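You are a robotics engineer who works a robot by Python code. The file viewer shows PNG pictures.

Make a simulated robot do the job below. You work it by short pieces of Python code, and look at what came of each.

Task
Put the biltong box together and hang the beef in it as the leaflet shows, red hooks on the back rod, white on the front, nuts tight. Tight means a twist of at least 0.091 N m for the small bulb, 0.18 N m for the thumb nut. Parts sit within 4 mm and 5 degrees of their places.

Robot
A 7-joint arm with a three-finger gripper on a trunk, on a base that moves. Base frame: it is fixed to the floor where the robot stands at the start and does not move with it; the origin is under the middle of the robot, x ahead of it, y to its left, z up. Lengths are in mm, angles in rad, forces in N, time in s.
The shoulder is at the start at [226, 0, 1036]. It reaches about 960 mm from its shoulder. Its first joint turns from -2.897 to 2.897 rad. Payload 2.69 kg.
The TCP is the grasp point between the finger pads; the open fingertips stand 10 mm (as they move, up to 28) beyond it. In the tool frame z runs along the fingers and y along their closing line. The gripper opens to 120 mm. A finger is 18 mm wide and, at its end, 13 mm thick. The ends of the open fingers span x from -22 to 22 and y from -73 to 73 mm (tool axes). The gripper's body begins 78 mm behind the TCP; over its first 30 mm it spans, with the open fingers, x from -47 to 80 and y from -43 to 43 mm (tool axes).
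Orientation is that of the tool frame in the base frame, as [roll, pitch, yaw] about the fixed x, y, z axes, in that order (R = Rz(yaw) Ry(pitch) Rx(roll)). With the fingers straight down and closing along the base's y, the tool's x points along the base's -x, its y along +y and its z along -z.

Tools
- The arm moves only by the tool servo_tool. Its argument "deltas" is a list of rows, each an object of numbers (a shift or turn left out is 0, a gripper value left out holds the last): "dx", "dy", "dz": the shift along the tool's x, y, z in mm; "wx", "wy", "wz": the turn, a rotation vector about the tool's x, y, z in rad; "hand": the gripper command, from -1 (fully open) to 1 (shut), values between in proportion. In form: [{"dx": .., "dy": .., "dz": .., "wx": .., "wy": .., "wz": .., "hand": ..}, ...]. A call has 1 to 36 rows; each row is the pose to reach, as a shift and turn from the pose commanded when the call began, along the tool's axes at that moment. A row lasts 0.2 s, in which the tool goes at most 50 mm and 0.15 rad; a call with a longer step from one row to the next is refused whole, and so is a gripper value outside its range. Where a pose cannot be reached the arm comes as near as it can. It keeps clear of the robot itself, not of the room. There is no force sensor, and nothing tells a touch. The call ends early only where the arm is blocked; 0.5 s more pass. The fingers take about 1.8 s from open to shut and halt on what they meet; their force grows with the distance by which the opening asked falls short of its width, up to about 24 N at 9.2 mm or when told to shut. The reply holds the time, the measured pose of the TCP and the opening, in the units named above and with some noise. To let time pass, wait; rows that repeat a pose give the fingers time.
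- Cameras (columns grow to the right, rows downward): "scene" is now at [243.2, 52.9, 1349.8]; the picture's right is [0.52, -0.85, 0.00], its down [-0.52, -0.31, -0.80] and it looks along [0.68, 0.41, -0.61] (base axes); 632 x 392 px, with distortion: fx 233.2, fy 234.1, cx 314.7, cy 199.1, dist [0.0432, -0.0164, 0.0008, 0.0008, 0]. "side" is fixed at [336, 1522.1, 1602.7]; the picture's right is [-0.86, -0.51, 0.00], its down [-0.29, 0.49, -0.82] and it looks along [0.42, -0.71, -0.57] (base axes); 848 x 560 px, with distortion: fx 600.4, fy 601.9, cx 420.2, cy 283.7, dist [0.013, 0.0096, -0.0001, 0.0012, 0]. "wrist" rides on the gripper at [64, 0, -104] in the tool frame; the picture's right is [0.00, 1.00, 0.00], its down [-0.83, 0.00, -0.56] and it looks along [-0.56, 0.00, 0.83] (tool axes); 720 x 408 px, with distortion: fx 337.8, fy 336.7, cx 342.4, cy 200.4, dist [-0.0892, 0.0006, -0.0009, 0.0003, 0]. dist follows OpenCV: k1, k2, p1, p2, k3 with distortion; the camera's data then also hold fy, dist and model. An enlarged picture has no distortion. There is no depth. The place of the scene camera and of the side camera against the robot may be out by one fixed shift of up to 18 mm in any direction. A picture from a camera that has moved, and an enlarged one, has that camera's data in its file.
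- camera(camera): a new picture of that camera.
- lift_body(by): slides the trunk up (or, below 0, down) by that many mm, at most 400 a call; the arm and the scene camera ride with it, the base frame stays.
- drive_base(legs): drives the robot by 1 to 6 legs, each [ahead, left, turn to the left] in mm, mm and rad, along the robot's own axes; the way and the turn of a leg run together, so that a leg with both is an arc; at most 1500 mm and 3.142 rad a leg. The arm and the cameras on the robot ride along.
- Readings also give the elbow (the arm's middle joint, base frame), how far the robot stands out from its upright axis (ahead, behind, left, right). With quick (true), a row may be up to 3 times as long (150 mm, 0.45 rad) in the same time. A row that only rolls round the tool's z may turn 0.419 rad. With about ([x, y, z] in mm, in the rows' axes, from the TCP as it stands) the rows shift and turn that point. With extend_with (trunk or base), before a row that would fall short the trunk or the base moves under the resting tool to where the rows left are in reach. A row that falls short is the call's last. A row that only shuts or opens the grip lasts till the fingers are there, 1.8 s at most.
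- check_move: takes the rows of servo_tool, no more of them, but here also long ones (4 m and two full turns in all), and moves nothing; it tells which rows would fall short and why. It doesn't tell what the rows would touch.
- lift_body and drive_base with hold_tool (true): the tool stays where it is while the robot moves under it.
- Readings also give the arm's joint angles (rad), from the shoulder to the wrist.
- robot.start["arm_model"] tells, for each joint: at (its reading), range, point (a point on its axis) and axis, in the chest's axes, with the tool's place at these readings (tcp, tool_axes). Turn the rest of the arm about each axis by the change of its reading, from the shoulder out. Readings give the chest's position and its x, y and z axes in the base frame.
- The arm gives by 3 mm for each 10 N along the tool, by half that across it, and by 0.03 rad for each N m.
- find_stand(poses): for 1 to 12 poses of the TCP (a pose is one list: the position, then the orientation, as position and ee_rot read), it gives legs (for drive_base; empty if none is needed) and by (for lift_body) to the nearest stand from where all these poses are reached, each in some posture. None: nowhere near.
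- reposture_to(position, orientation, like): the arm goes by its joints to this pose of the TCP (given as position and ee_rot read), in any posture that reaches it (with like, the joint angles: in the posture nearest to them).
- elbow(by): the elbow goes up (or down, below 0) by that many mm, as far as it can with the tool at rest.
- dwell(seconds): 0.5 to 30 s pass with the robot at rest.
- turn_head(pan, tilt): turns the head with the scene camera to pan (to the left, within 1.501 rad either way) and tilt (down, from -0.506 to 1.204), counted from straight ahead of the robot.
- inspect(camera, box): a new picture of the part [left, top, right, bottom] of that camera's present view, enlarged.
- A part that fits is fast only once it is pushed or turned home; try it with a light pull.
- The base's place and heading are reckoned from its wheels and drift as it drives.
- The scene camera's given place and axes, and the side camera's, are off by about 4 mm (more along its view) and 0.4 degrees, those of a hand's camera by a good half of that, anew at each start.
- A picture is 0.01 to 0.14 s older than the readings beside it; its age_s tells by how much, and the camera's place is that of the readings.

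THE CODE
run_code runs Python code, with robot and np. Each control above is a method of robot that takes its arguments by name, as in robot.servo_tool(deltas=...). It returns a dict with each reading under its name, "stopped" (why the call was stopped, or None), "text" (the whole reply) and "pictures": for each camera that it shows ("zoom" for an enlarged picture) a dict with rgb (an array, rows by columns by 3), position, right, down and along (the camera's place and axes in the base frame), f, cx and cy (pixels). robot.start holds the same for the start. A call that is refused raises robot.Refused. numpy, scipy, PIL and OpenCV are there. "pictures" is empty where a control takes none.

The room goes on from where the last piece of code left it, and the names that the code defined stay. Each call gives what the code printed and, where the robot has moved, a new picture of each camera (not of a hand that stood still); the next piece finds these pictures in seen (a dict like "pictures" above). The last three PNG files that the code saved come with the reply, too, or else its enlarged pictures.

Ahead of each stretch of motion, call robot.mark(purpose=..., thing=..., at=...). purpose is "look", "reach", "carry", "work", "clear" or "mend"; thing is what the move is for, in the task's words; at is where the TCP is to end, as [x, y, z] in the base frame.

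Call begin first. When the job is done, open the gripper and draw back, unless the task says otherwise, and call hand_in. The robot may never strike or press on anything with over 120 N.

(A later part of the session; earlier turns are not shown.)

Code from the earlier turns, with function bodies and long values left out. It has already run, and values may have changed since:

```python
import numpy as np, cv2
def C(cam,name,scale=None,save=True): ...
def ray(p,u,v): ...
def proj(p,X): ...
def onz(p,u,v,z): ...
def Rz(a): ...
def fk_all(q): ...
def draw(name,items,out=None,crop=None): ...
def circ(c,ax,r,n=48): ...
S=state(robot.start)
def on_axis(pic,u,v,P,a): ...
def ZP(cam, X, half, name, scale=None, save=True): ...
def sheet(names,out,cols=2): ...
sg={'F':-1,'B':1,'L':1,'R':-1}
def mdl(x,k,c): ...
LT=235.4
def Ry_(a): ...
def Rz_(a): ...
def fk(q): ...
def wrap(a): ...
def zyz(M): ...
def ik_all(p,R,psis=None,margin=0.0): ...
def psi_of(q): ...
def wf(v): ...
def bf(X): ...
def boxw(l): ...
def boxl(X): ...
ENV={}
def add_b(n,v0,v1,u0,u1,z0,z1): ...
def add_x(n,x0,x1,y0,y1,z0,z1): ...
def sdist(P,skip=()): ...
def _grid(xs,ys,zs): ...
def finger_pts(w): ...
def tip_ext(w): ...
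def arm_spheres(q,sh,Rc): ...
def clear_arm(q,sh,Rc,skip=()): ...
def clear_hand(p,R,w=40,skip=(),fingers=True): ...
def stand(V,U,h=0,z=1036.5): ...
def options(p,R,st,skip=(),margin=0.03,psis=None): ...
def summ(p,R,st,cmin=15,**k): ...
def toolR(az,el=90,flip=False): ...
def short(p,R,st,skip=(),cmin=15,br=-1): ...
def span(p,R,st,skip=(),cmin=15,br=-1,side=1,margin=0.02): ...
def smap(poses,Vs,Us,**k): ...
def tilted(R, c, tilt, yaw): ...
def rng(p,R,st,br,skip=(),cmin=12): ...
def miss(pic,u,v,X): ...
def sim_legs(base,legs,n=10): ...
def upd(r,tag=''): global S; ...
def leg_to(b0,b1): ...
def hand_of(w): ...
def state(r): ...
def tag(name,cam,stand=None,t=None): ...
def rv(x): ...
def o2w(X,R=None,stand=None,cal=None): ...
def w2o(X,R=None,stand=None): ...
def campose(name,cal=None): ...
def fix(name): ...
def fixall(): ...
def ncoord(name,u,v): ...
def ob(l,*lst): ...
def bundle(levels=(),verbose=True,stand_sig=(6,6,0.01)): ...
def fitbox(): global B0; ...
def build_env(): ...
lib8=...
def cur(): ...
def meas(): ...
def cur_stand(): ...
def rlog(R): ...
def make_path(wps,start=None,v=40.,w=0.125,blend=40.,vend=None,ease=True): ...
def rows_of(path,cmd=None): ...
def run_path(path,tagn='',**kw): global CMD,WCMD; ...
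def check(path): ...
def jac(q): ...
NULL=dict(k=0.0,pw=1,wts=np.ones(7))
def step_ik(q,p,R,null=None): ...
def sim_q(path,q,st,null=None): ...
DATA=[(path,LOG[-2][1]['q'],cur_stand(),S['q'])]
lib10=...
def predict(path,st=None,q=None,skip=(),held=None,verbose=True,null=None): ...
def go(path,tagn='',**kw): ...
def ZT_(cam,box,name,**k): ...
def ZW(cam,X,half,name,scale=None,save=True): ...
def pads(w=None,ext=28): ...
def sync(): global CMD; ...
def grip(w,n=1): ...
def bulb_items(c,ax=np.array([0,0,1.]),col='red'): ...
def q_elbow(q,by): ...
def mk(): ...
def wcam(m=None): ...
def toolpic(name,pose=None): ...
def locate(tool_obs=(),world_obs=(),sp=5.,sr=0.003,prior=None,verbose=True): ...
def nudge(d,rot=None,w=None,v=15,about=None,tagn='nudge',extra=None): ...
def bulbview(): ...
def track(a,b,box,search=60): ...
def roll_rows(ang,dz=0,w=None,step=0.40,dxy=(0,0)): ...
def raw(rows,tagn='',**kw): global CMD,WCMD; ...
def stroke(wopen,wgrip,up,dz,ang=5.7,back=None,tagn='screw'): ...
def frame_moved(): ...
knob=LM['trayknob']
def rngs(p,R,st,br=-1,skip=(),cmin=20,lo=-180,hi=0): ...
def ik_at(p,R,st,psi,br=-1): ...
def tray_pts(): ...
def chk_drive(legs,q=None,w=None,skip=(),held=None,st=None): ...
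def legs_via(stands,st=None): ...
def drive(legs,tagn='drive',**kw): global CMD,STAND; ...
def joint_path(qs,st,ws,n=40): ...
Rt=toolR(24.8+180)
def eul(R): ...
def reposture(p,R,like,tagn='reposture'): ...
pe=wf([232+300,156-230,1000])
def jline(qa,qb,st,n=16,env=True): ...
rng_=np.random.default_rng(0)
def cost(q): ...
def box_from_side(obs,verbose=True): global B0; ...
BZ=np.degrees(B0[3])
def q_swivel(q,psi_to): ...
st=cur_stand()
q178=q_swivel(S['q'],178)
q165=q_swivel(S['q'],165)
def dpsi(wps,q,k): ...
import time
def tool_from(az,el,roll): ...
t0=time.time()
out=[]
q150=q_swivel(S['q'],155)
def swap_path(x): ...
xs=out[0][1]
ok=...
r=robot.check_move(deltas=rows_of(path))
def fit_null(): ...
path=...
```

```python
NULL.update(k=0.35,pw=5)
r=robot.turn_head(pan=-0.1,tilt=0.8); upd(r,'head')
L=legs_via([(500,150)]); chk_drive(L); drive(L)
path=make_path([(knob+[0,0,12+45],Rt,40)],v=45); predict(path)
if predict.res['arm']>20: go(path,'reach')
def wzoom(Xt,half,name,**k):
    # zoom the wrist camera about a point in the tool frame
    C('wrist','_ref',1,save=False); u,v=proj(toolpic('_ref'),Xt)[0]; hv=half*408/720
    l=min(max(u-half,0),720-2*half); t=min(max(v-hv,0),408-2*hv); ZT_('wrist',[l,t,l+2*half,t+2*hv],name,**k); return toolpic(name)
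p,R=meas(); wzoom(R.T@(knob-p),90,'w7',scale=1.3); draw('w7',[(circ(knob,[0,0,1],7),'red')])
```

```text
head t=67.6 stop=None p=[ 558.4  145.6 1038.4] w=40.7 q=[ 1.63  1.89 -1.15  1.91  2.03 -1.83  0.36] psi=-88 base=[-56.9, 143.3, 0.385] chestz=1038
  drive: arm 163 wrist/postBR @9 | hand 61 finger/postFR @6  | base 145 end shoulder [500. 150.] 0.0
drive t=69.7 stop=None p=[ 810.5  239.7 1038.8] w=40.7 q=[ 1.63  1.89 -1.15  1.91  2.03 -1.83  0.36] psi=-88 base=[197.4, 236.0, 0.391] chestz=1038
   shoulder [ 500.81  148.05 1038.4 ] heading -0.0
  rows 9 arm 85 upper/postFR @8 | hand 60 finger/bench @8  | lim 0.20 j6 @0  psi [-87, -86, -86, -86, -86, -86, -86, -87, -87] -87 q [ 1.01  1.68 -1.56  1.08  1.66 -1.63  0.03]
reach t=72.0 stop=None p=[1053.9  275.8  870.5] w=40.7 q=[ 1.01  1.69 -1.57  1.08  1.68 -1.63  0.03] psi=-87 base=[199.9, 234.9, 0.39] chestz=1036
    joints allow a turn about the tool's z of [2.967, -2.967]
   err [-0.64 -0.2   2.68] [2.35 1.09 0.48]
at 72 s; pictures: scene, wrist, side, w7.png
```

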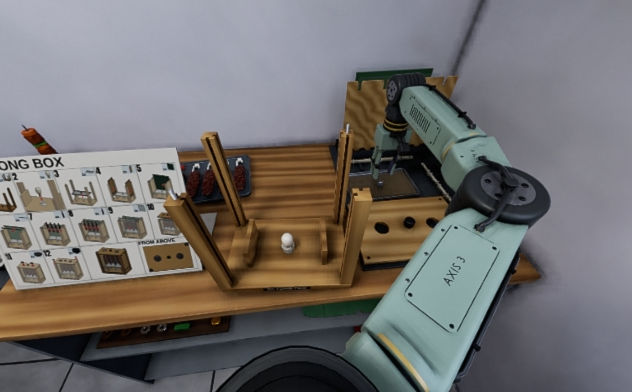

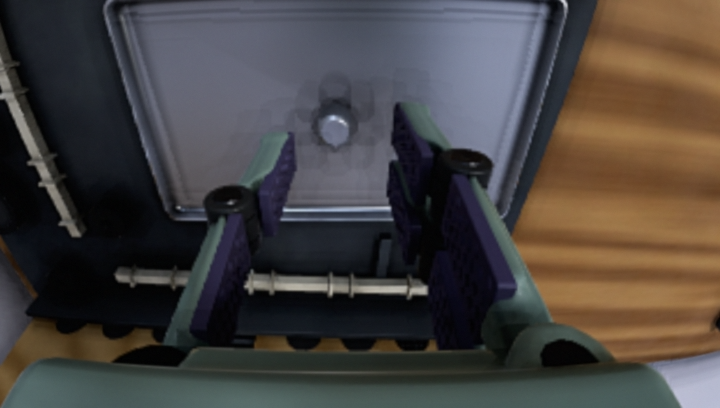

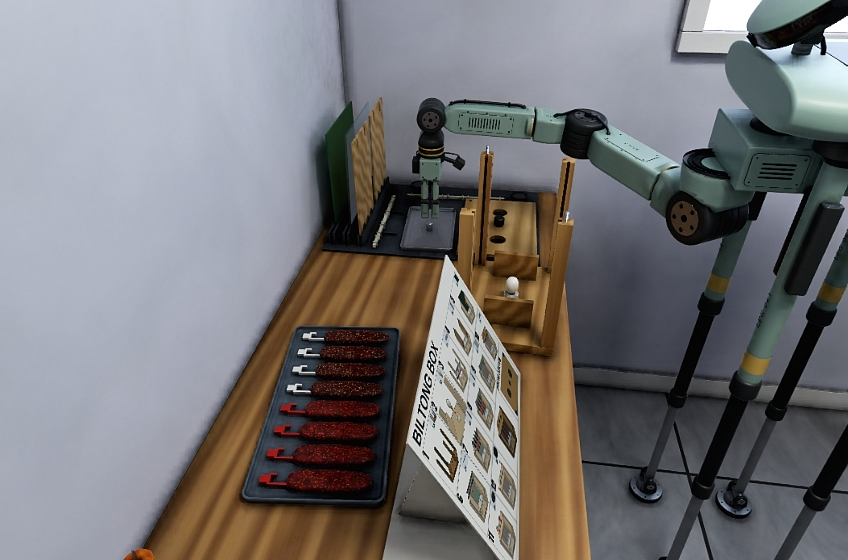

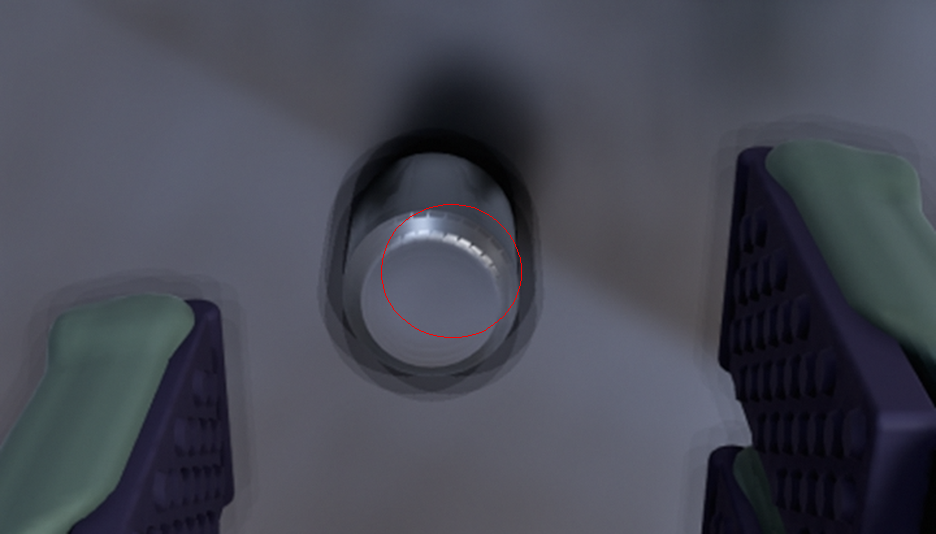

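```python
def see_level(name,u,v,z):
    """world point at height z seen in a wrist picture, by the hand's read pose; returns offset from the read TCP"""
    hp=meas(); return onz(toolpic(name,hp),u,v,z)-hp[0]
ZT_('scene',[48,228,112,256],'lf1')
d=see_level('w7',431,300,knob[2]); print(d)
p,R=cur(); g=p+d+[0,0,11.5]; pg=g.copy()
path=make_path([(g+[0,0,25],R,32),(g,R,30)],v=25,blend=10)+[(g,R,0)]
go(path,'grip')
wzoom([0,0,15],90,'w7',scale=1.3); draw('w7t',[(circ([0,0,11.5],[0,0,1],7),'red')],out='w7')
```

```text
[  5.19  -1.95 -59.68]
grip t=73.6 stop=None p=[1057.5  281.3  836.8] w=0.0 q=[ 0.99  1.63 -1.57  1.06  1.64 -1.6   0.02] psi=-88 base=[199.9, 234.9, 0.39] chestz=1038
    joints allow a turn about the tool's z of [2.967, -2.967]
   err [-2.24  7.24 17.16] [16.85  7.86  2.48]
   !! time_s: 73.6
position: [1057.5, 281.3, 836.8]
ee_rot: [3.123, 0.0, -2.704]
grip_width: 0.0
joint angles: [0.993, 1.63, -1.573, 1.058, 1.642, -1.599, 0.019]
elbow: [721.5, 148.4, 1062.7]
joints allow a turn about the tool's z of: [2.967, -2.967]
trunk travel left (down, up): [-616.0, -2.0]
robot x, y
at 74 s; pictures: scene, wrist, side, lf1.png, w7.png
```

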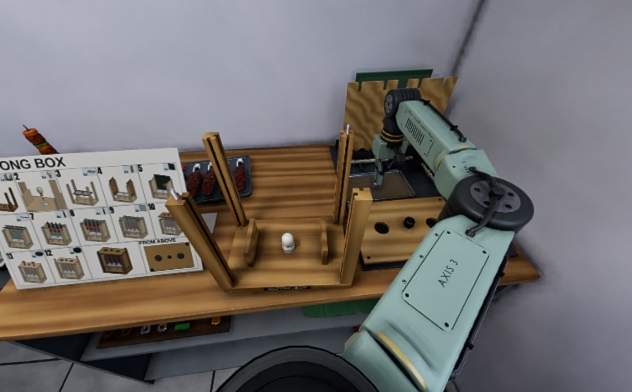

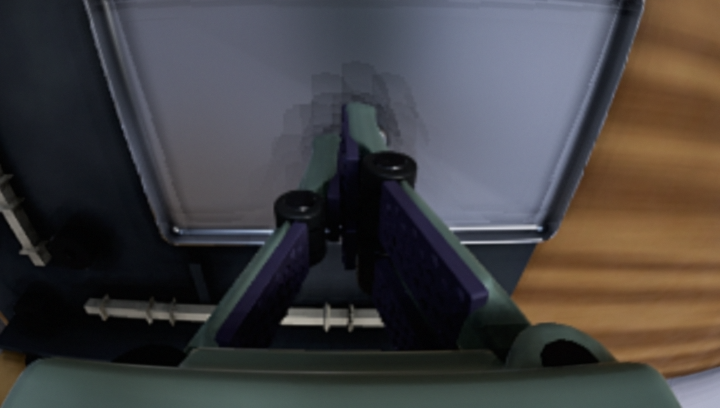

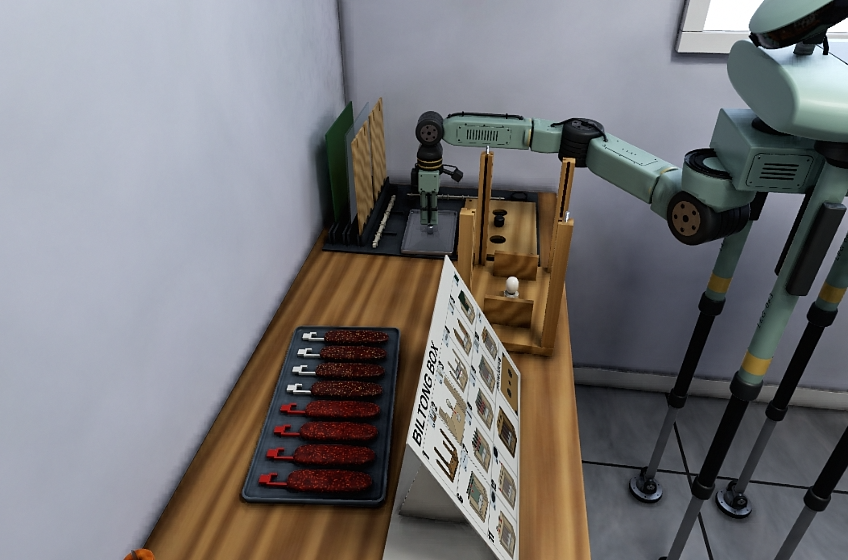

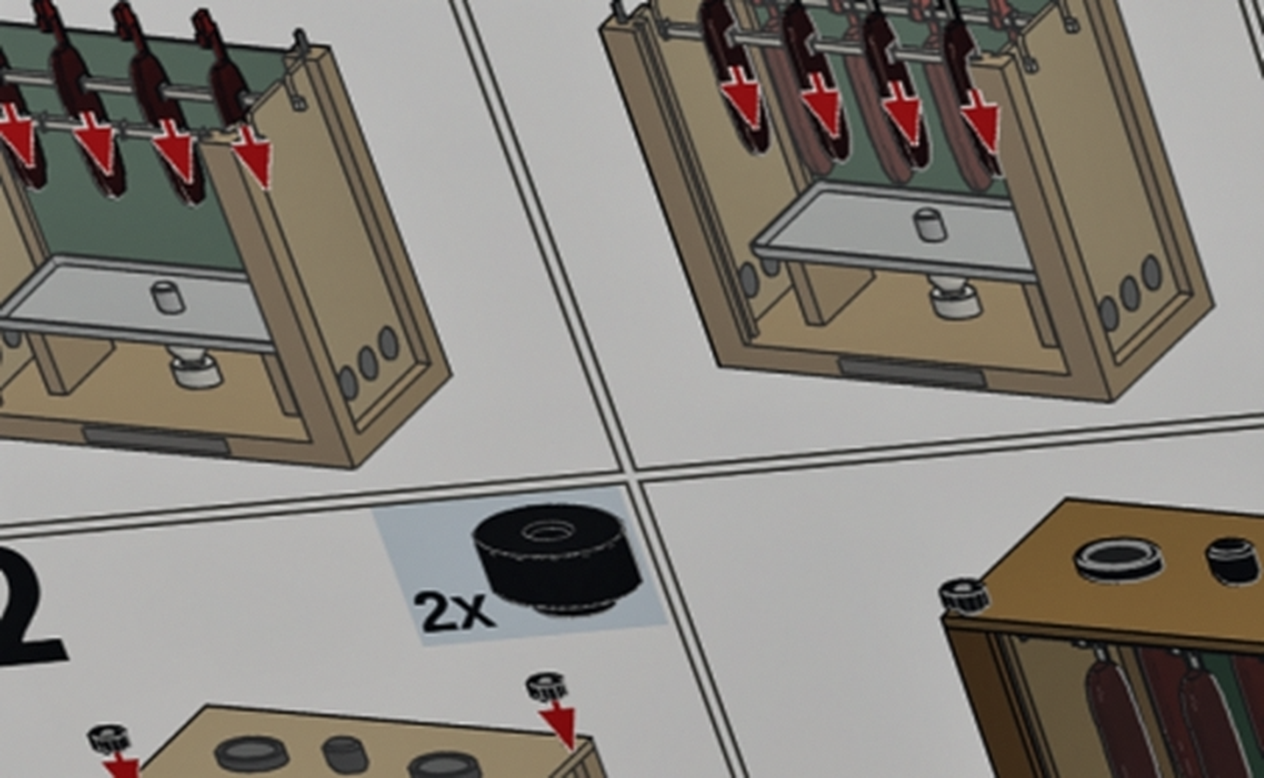

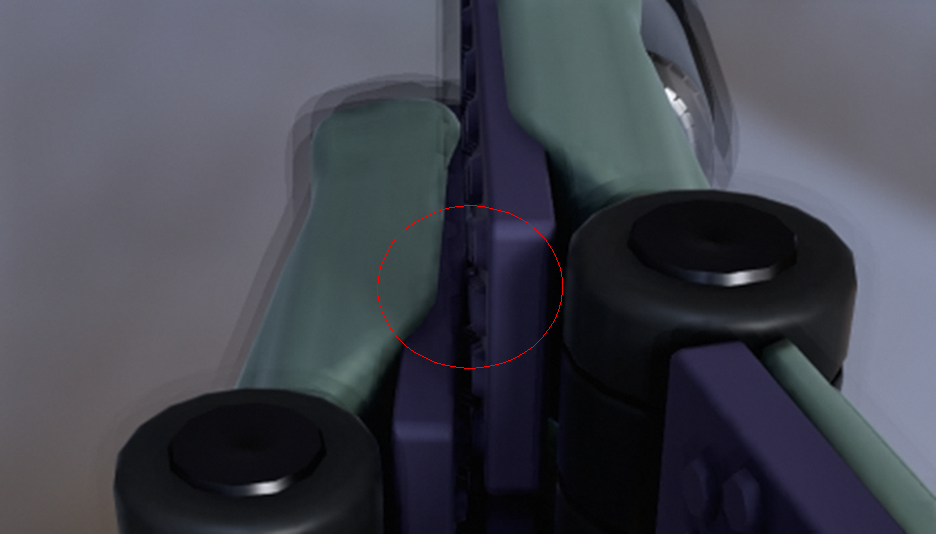

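```python
for a in DATA[-1][0]: print(a[0],a[2])
ZW('side',knob+[0,0,5],30,'s7',scale=1.1); draw('s7',pads(ext=28.5))
ZW('scene',knob+[0,0,5],25,'c7',scale=1.4)
```

```text
[1058.13  276.9   855.93] 35.896099021985904
[1060.39  276.05  840.79] 31.694904372855827
[1060.66  275.95  828.53] 30.711887899056972
[1060.66  275.95  819.64] 30.0
[1060.66  275.95  819.64] 0
at 74 s; pictures: s7.png, c7.png
```

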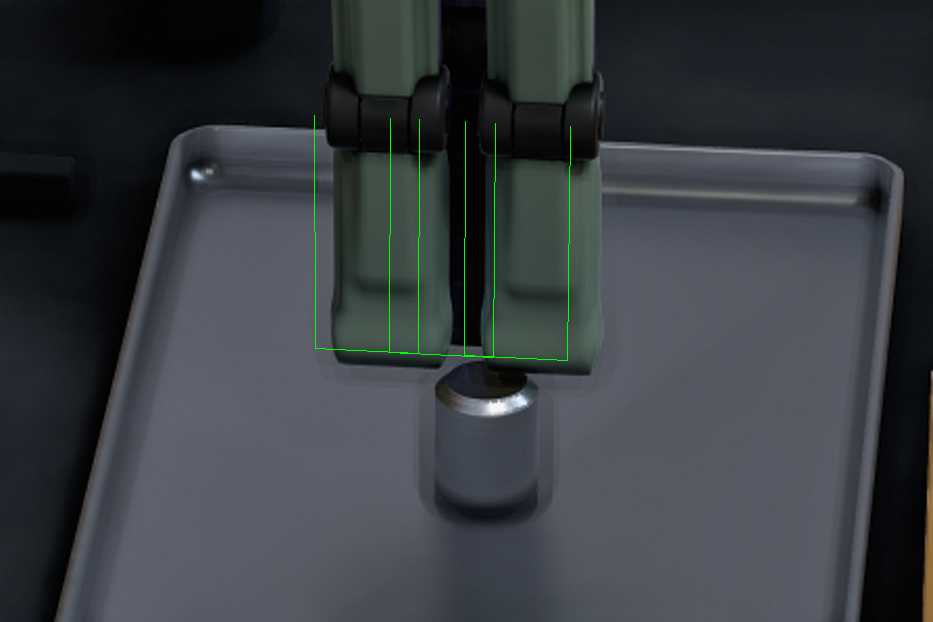

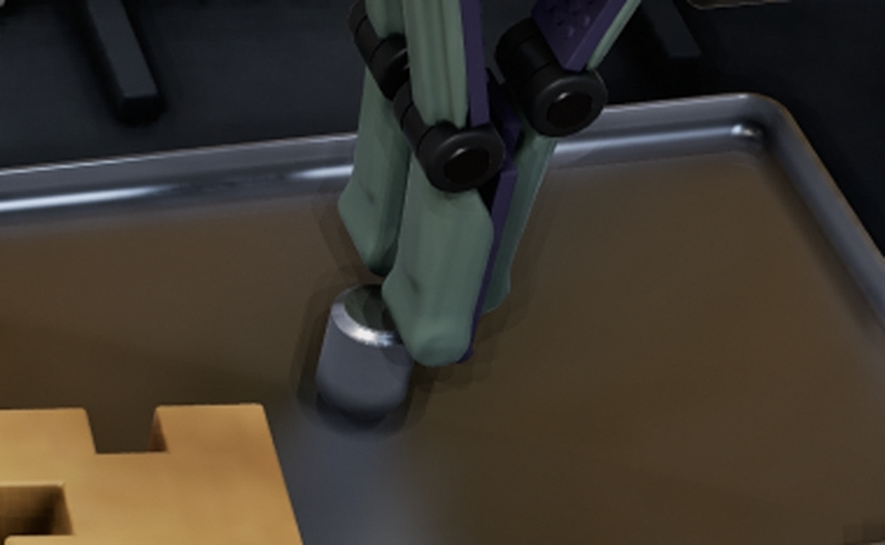

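```python
k2=onz('s7',487,378,knob[2]); print('knob now',bf(k2),'before',bf(knob))
k3=onz('c7',368,308,knob[2]); print('by scene',bf(k3))
p,R=meas()
# outer lower corners of the two fingers
for X in ([-22,13,28.5],[22,13,28.5],[-22,11,28.5],[22,11,28.5]): print(X,proj('s7',p+R@X))
# knob edge in the wrist picture
ZT_('wrist',[330,100,410,145],'w7',scale=1.3)
hp=locate([((-22,11,28.5),'s7',336,362),((22,11,28.5),'s7',597,375)],[],sp=5)
print('knob in tool frame',hp[1].T@(k2-hp[0]))
draw(toolpic('w7',hp),[(circ(k2,[0,0,1],7),'red'),(circ(k2-[0,0,2],[0,0,1],9),'red')],out='w7')
```

```text
knob now [1077.15 -127.55  810.82] before [1081.98 -143.38  810.82]
by scene [1079.03 -127.54  810.82]
[-22, 13, 28.5] [[307.45 383.92]]
[22, 13, 28.5] [[561.45 396.06]]
[-22, 11, 28.5] [[308.68 378.49]]
[22, 11, 28.5] [[562.42 390.59]]
  hand off reading by [-5.37 -1.35  4.01] [ 0.09 -0.13  0.08] res [ 1.62  0.24 -1.69 -0.2 ]
knob in tool frame [ 3.59 10.9  30.2 ]
at 74 s; pictures: w7.png
```

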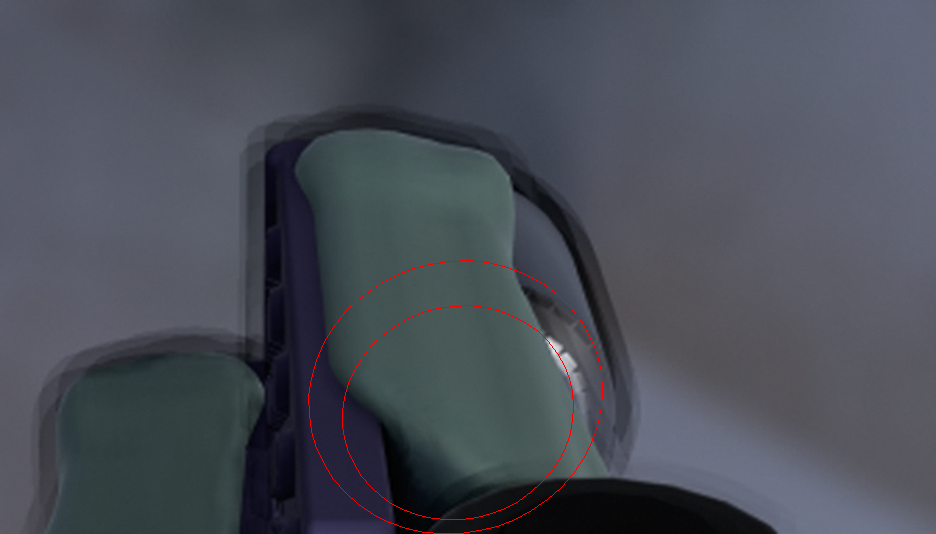

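```python
import re
lib8=lib8.replace("""        if r.get('stopped') or np.linalg.norm(e)>6 or np.linalg.norm(a)>0.05:
            print('   !!',r['text'][:300]); CMD=(S['p'].copy(),S['R'].copy()); return False""","""        if r.get('stopped') or 'short' in r['text']:
            print('   !!',r.get('stopped'),[l for l in r['text'].split('\\n') if 'short' in l]); CMD=(S['p'].copy(),S['R'].copy()); return False
        if np.linalg.norm(e)>9 or np.linalg.norm(a)>0.05:
            print('   !! far from the aim'); return False""").replace("CMD=None   # commanded pose, robot's own (odometry) frame","")
exec(lib8); exec(lib10)
CMD=w2o(*DATA[-1][0][-1][:2]); WCMD=0
robot.mark(purpose='mend',thing='drip tray',at=w2o(k2+[0,0,12]).tolist())
p,R=cur(); p1=p+[0,0,26]; p2=p1+(k2-knob)*[1,1,0]
path=[(p+[0,0,13],R,0),(p1,R,0),(p1,R,20),((p1+p2)/2,R,40),(p2,R,42),(p2,R,42)]
go(path,'mend')
wzoom([0,0,30],80,'w7',scale=1.2,save=False); ZW('side',k2+[0,0,15],28,'s7',scale=1.0,save=False); sheet(['w7','s7'],'t1',cols=1)
```

```text
mend t=76.0 stop=None p=[1048.4  286.1  848.5] w=41.9 q=[ 1.02  1.66 -1.57  1.15  1.65 -1.6   0.08] psi=-87 base=[199.9, 234.9, 0.39] chestz=1039
    joints allow a turn about the tool's z of [2.967, -2.967]
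   err [-0.83 -0.76  2.86] [ 2.23 -3.37  2.48]
t1 tile 864 565
at 76 s; pictures: scene, wrist, side, t1.png
```

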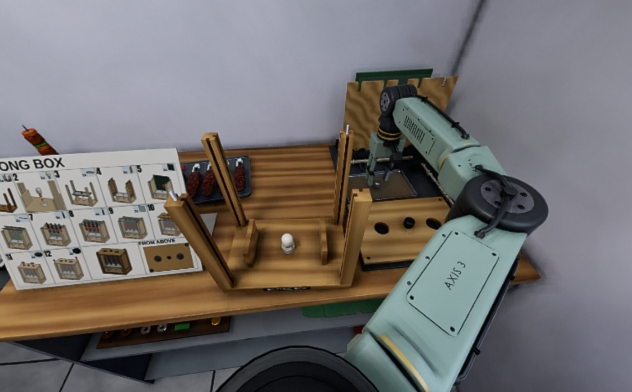

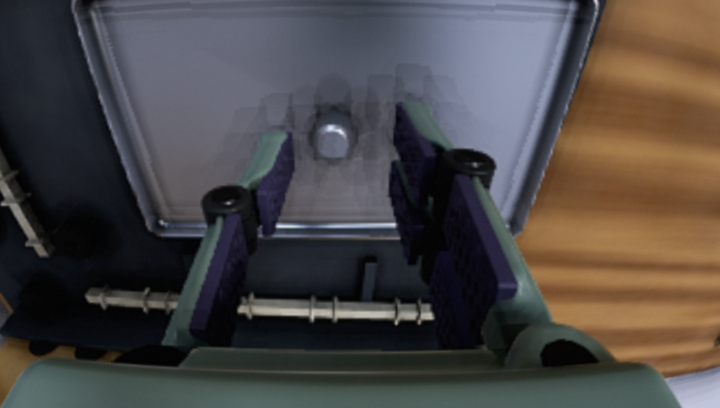

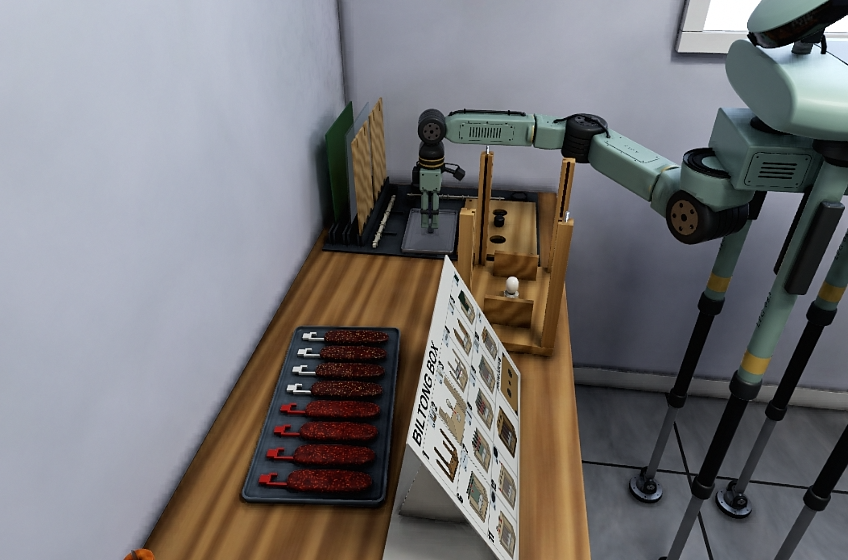

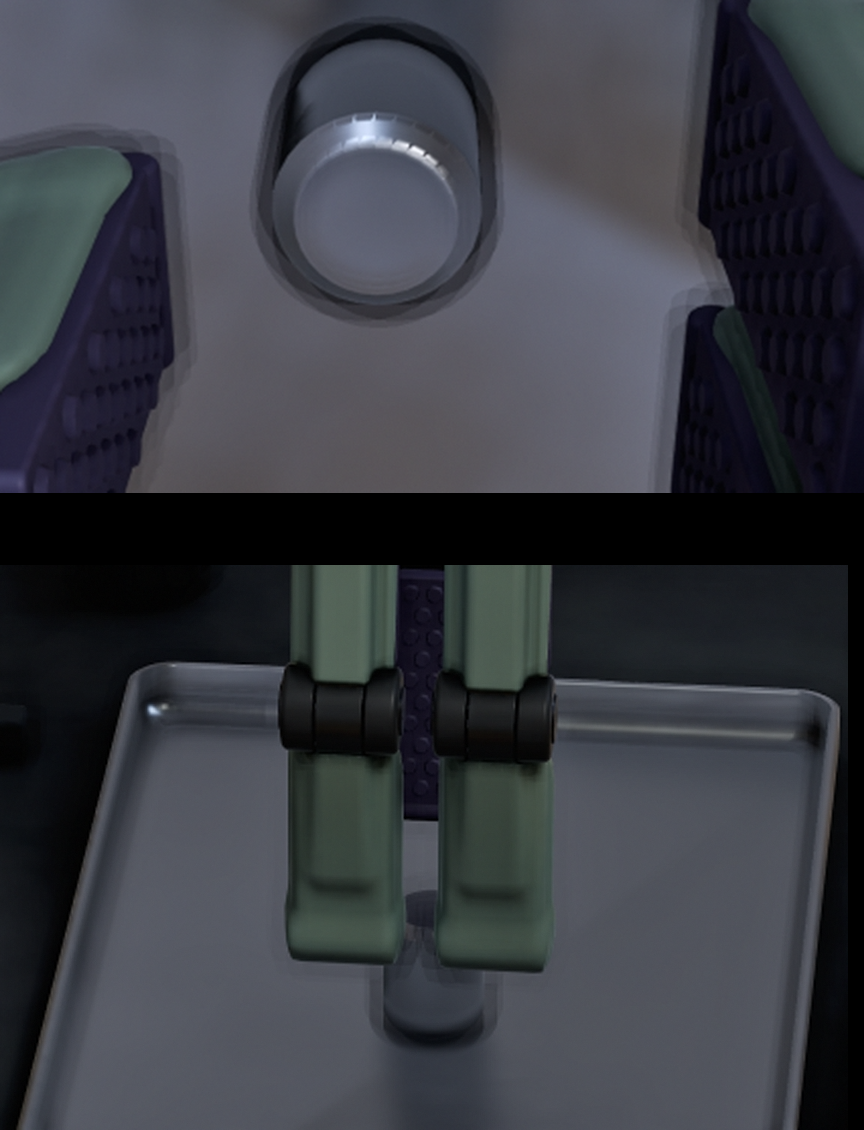

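```python
print('knob foot now',bf(onz('s7',434,447,789.4)))
for z in (36,38,40,42): 
    o,d=ray('w7t',376,220); X=o+d*(z-o[2])/d[2]; a_=ray('w7t',295,220); b_=ray('w7t',458,220); print(z,X,np.linalg.norm(a_[1]-b_[1])*np.linalg.norm(X-o))
hp=locate([((-22,32,28),'s7',290,958-565),((22,32,28),'s7',548,971-565),((0,-21,28.5),'s7',None,820-565)],[],sp=3)
d=see_level('w7',376,220,knob[2]); print(d)
p,R=cur(); g=p+d*[1,1,0]
path=[(g,R,42),(g+[0,0,-5],R,42),(g+[0,0,-10],R,42),(g+[0,0,-15],R,42)]
go(path,'lower')
```

```text
knob foot now [1076.72 -132.87  789.4 ]
36 [-0.14 -4.54 36.  ] 13.7300658337617
38 [-1.06 -4.61 38.  ] 13.92601117685061
40 [-1.97 -4.67 40.  ] 14.121956519939522
42 [-2.88 -4.74 42.  ] 14.317901863028432
  hand off reading by [-4.39  0.17 -1.7 ] [-0.58 -0.15  0.3 ] res [ 1.35 -0.28 -1.49 -0.31  0.5 ]
[  2.89  -3.7  -37.68]
lower t=77.2 stop=None p=[1049.7  285.5  831.8] w=41.9 q=[ 1.02  1.63 -1.58  1.13  1.63 -1.58  0.07] psi=-88 base=[199.9, 234.9, 0.39] chestz=1039
    joints allow a turn about the tool's z of [2.967, -2.967]
   err [-2.43  2.34  1.16] [ 2.23 -3.37  2.48]
at 77 s; pictures: scene, wrist, side
```

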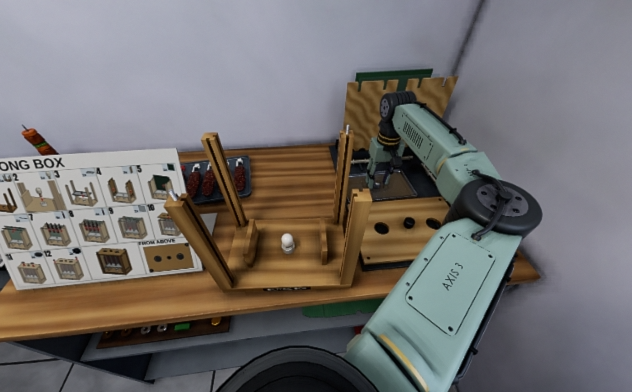

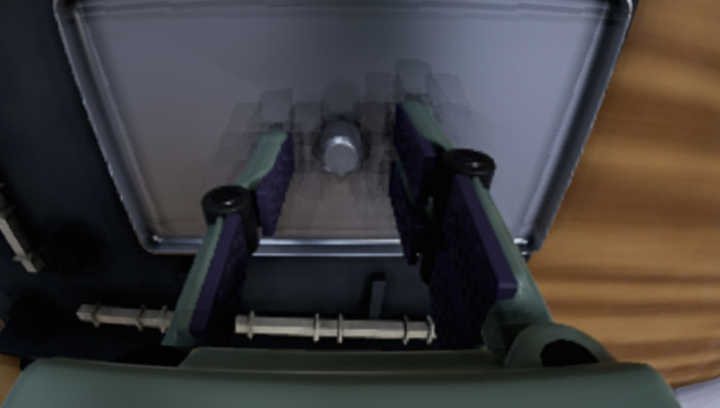

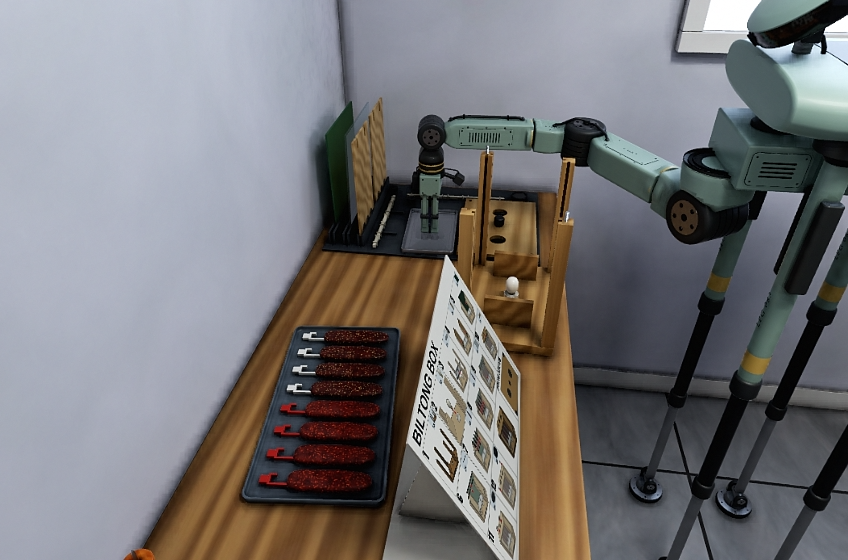

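```python
wzoom([0,0,20],80,'w7',scale=1.2,save=False)
p,R=cur(); g=p+[0,0,-9]+R@[0,-0.8,0]
path=[((p+g)/2,R,42),(g,R,42),(g,R,42),(g,R,0)]
robot.mark(purpose='reach',thing='drip tray',at=w2o(g).tolist())
go(path,'grip')
wzoom([0,0,15],80,'w8',scale=1.2,save=False); draw('w8t',[(circ([0,0,11.5],[0,0,1],7),'red')],out='w8')
```

```text
grip t=78.8 stop=None p=[1050.8  283.4  824.2] w=17.0 q=[ 1.02  1.62 -1.58  1.13  1.62 -1.58  0.07] psi=-88 base=[199.9, 234.9, 0.39] chestz=1039
    joints allow a turn about the tool's z of [2.967, -2.967]
   err [-1.67  0.96  2.56] [ 4.04 -2.53  2.48]
at 79 s; pictures: scene, wrist, side, w8.png
```

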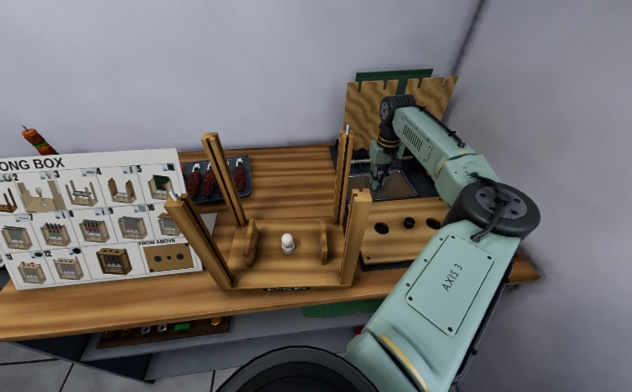

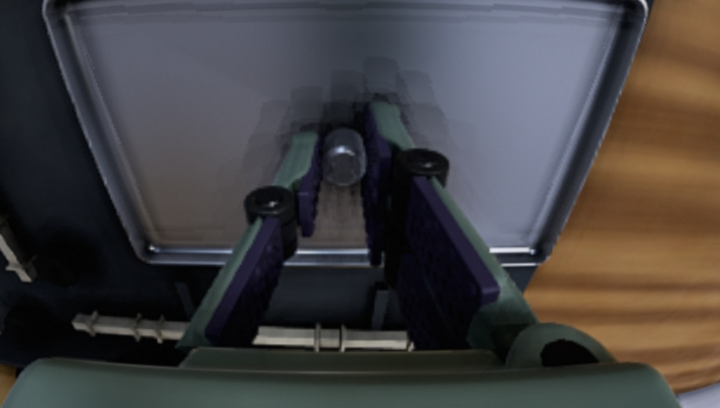

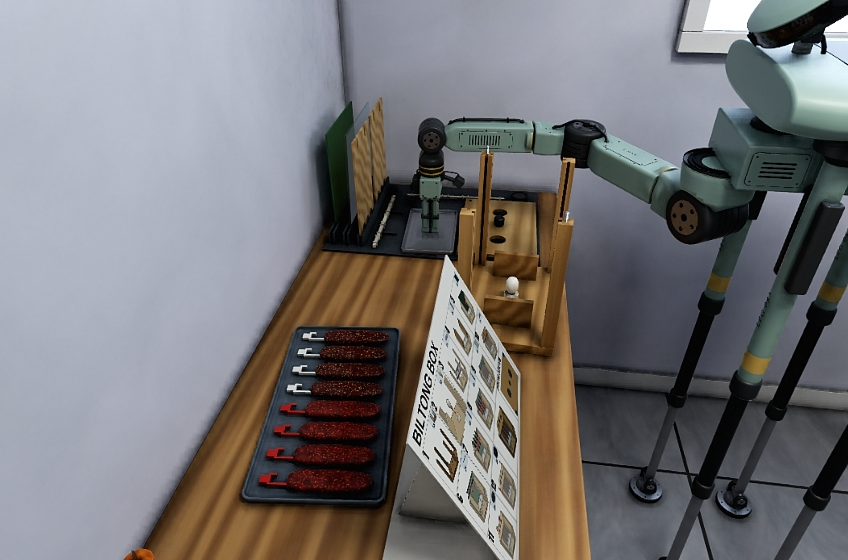

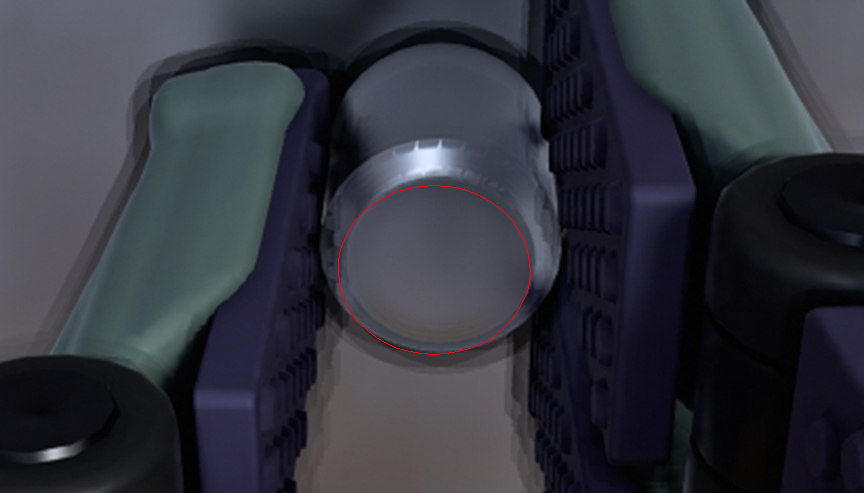

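```python
robot.mark(purpose='carry',thing='drip tray',at=w2o(boxw([0,0,-215.5+38])).tolist())
p,R=cur(); tp=tray_pts()[:,[1,0,2]]; off=np.array([4.4,0,-1.0])
Rp=toolR(BZ+180)
path=make_path([(p+[0,0,90]+wf([0,-25,0]),R),(boxw([20,-300,52])+off,Rp),(boxw([0,-220,56])+off,Rp),(boxw([0,0,56])+off,None),(boxw([0,0,-215.5+38+20])+off,None)],blend=45,v=42)
for k in (0,0.35): predict(path,held=tp,null=dict(k=k,pw=5,wts=np.ones(7)),skip=('bench',))
print([ (round(bf(a[0])[0]),round(bf(a[0])[1]),round(a[0][2])) for a in path])
if predict.res['held']>3 and predict.res['arm']>8: go(path,'carry')
print(clear_arm(S['q'],*cur_stand()))
```

```text
rows 24 arm 56 fore/postFR @23 | hand 50 finger/postBR @13 | held 1 postBR @11 | lim 0.00 j2 @15  psi [-88, -88, -88, -84, -75, -72] -71 q [ 1.15  2.   -1.4   2.23  2.01 -1.44  1.16]
  rows 24 arm 31 fore/postFR @23 | hand 50 finger/postBR @13 | held 1 postBR @11 | lim 0.04 j6 @10  psi [-88, -89, -87, -83, -79, -84] -85 q [ 1.1   1.79 -1.31  2.23  1.91 -1.64  1.24]
[(1083, -144, 846), (1081, -153, 883), (1069, -158, 918), (1045, -157, 949), (1016, -153, 978), (987, -149, 1007), (958, -145, 1036), (929, -142, 1065), (900, -138, 1095), (874, -129, 1120), (856, -106, 1135), (849, -68, 1139), (847, -27, 1139), (849, 14, 1140), (851, 55, 1140), (854, 96, 1140), (857, 135, 1138), (859, 160, 1121), (859, 168, 1088), (859, 168, 1047), (859, 168, 1006), (859, 168, 971), (859, 168, 945), (859, 168, 926)]
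(np.float64(88.51694214321387), 'upper/postFR')
at 79 s; pictures: none, as the robot has not moved
```

```python
_be=build_env
GONE=set(); EXTRA={}
def build_env():
    _be()
    for k in ('FL','BR'):
        x,y=sg[k[0]]*87,sg[k[1]]*137; add_x('post'+k,x-13,x+13,y-13,y+13,-304,0); add_x('stud'+k,x-3,x+3,y-3,y+3,0,20)
    for n in GONE: ENV.pop(n,None)
    for n,a in EXTRA.items(): add_x(n,*a)
build_env()
tp=np.array([[x,y,z] for y in np.linspace(-116,116,25) for x in np.linspace(-66,66,9) for z in (30,38) if abs(y)>110 or abs(x)>60])
predict(path,held=tp,skip=('bench',))
if predict.res['held']>2: go(path,'carry')
print(clear_arm(S['q'],*cur_stand()))
ZW('side',boxw([0,0,-200]),70,'s8',scale=1.3); ZW('scene',boxw([0,0,-200]),62,'c8',scale=1.8)
```

```text
rows 24 arm 31 fore/postFR @23 | hand 58 finger/postBR @13 | held 4 postBR @17 | lim 0.04 j6 @10  psi [-88, -89, -87, -83, -79, -84] -85 q [ 1.1   1.79 -1.31  2.23  1.91 -1.64  1.24]
carry t=81.4 stop=None p=[ 856.   211.  1123.1] w=17.0 q=[ 1.5   1.98 -1.11  1.55  2.02 -2.    0.3 ] psi=-91 base=[199.9, 234.9, 0.39] chestz=1039
    out of reach, approached as far as the arm can row 11 (row 11: the arm would meet the robot's body; short by 33.0 mm and 0.0 rad)
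    joints allow a turn about the tool's z of [0.0, -3.316]
   err [ 126.18 -267.85  196.98] [-1.22  4.86  9.51]
   !! None ["out of reach, approached as far as the arm can: row 11 (row 11: the arm would meet the robot's body; short by 33.0 mm and 0.0 rad)"]
(np.float64(177.45654384545597), 'upper/postFR')
at 81 s; pictures: scene, wrist, side, s8.png, c8.png
```

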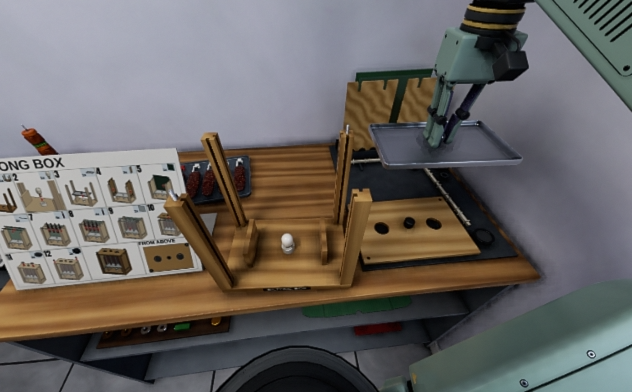

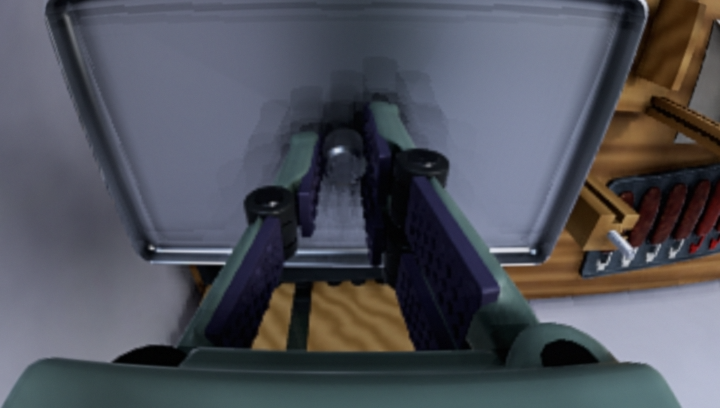

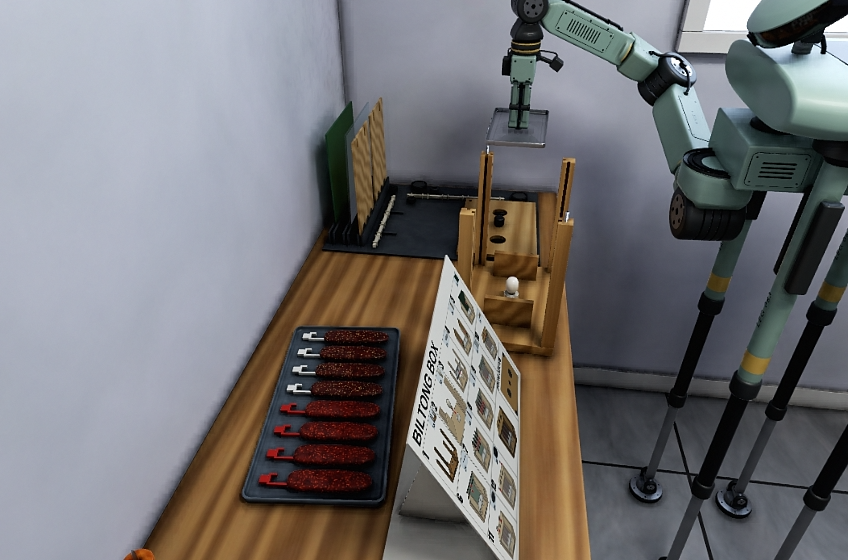

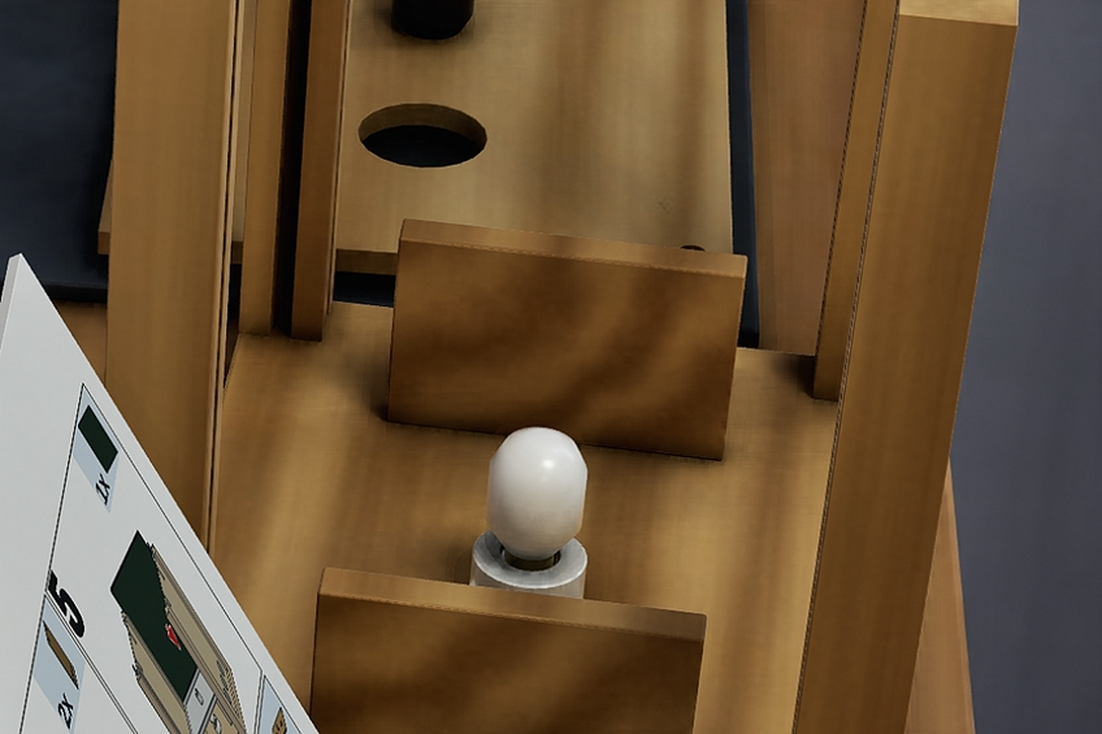

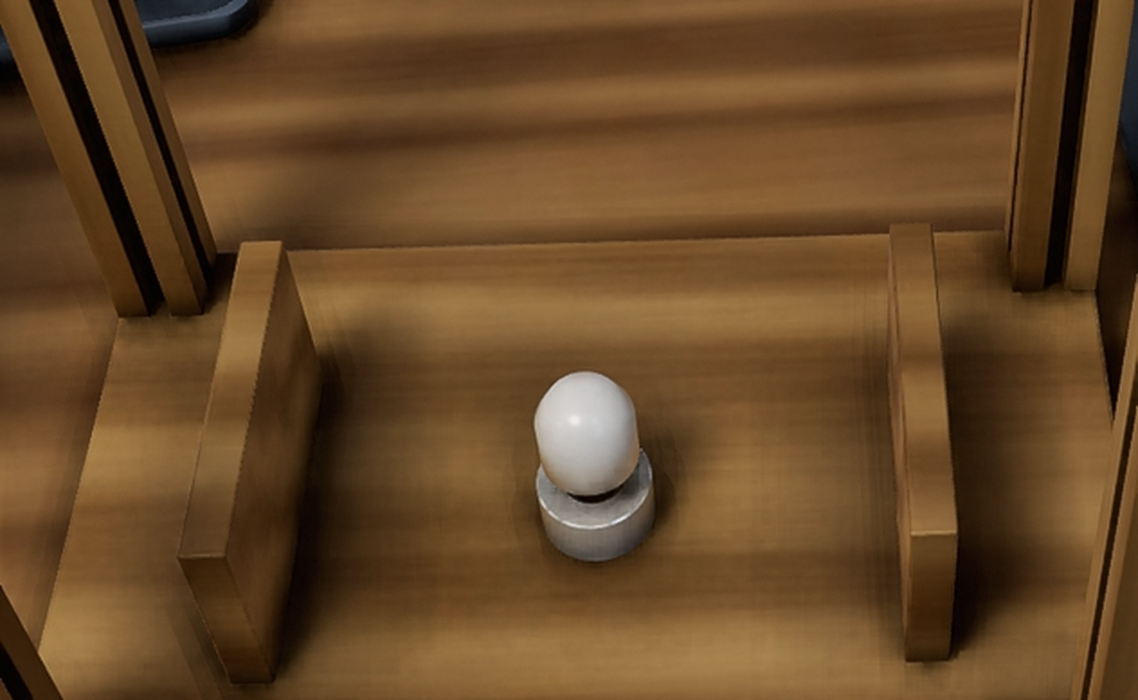

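```python
p,R=meas(); ZW('side',p+[0,0,-30],45,'s8',scale=1.2)
rim=[p+R@np.array([x,y,30.]) for x,y in [(-66,-116),(66,-116),(66,116),(-66,116),(-66,-116)]]
draw('s8',[(rim,'red')]+pads(ext=28.5)); print(boxl(p))
# probe the body's keep-out with rows that change nothing
for d in ([0,0,10],[0,0,30],[-30,0,0],[-40,0,-30],[0,40,10],[0,80,20],[0,160,20],[0,300,20],[0,300,40],[60,0,30]):
    path=make_path([(p+wf(d),R)],v=15); r=robot.check_move(deltas=rows_of(path)); o=sim_q(path,S['q'],cur_stand(),dict(k=0,pw=5,wts=np.ones(7))); q=o[-1][0]
    print(d,len(path),r['text'][:110],q[:3],fk(q)[0])
print(fk(S['q'])[0])
```

```text
[  38.79 -295.44   38.48]
[0, 0, 10] 2 would fall short: row 1, 2 (row 1: the arm would meet the robot's body; short by 5.0 mm and 0.0 rad; another p [ 1.5   2.   -1.11] [  54.18 -317.29  165.11]
[0, 0, 30] 4 would fall short: row 1, 2, 3, 4 (row 1: the arm would meet the robot's body; short by 7.0 mm and 0.0 rad; ano [ 1.5   2.06 -1.13] [  53.58 -306.87  183.93]
[-30, 0, 0] 4 every row is in reach [ 1.59  1.97 -1.07] [  25.69 -326.03  154.65]
[-40, 0, -30] 5 every row is in reach [ 1.63  1.92 -1.08] [  10.55 -334.28  137.91]
[0, 40, 10] 5 would fall short: row 2, 3, 4, 5 (row 2: the arm would meet the robot's body; short by 9.0 mm and 0.0 rad; ano [ 1.48  2.01 -1.09] [  59.49 -314.46  168.67]
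[0, 80, 20] 7 would fall short: row 2, 3, 4, 5, 6, 7 (row 2: the arm would meet the robot's body; short by 14.0 mm and 0.0 r [ 1.45  2.05 -1.07] [  68.08 -305.9   180.73]
[0, 160, 20] 13 every row is in reach [ 1.37  2.11 -1.05] [  88.96 -288.62  199.14]
[0, 300, 20] 22 every row is in reach [ 1.08  2.16 -1.05] [ 161.85 -240.96  215.9 ]
[0, 300, 40] 22 every row is in reach [ 1.06  2.16 -1.02] [ 167.97 -236.05  216.66]
[60, 0, 30] 6 would fall short: row 1, 2, 3, 4, 5, 6 (row 1: the arm would meet the robot's body; short by 9.0 mm and 0.0 ra [ 1.31  2.08 -1.24] [ 111.35 -289.72  185.84]
[  53.51 -320.78  158.46]
at 81 s; pictures: scene, wrist, side, s8.png
```

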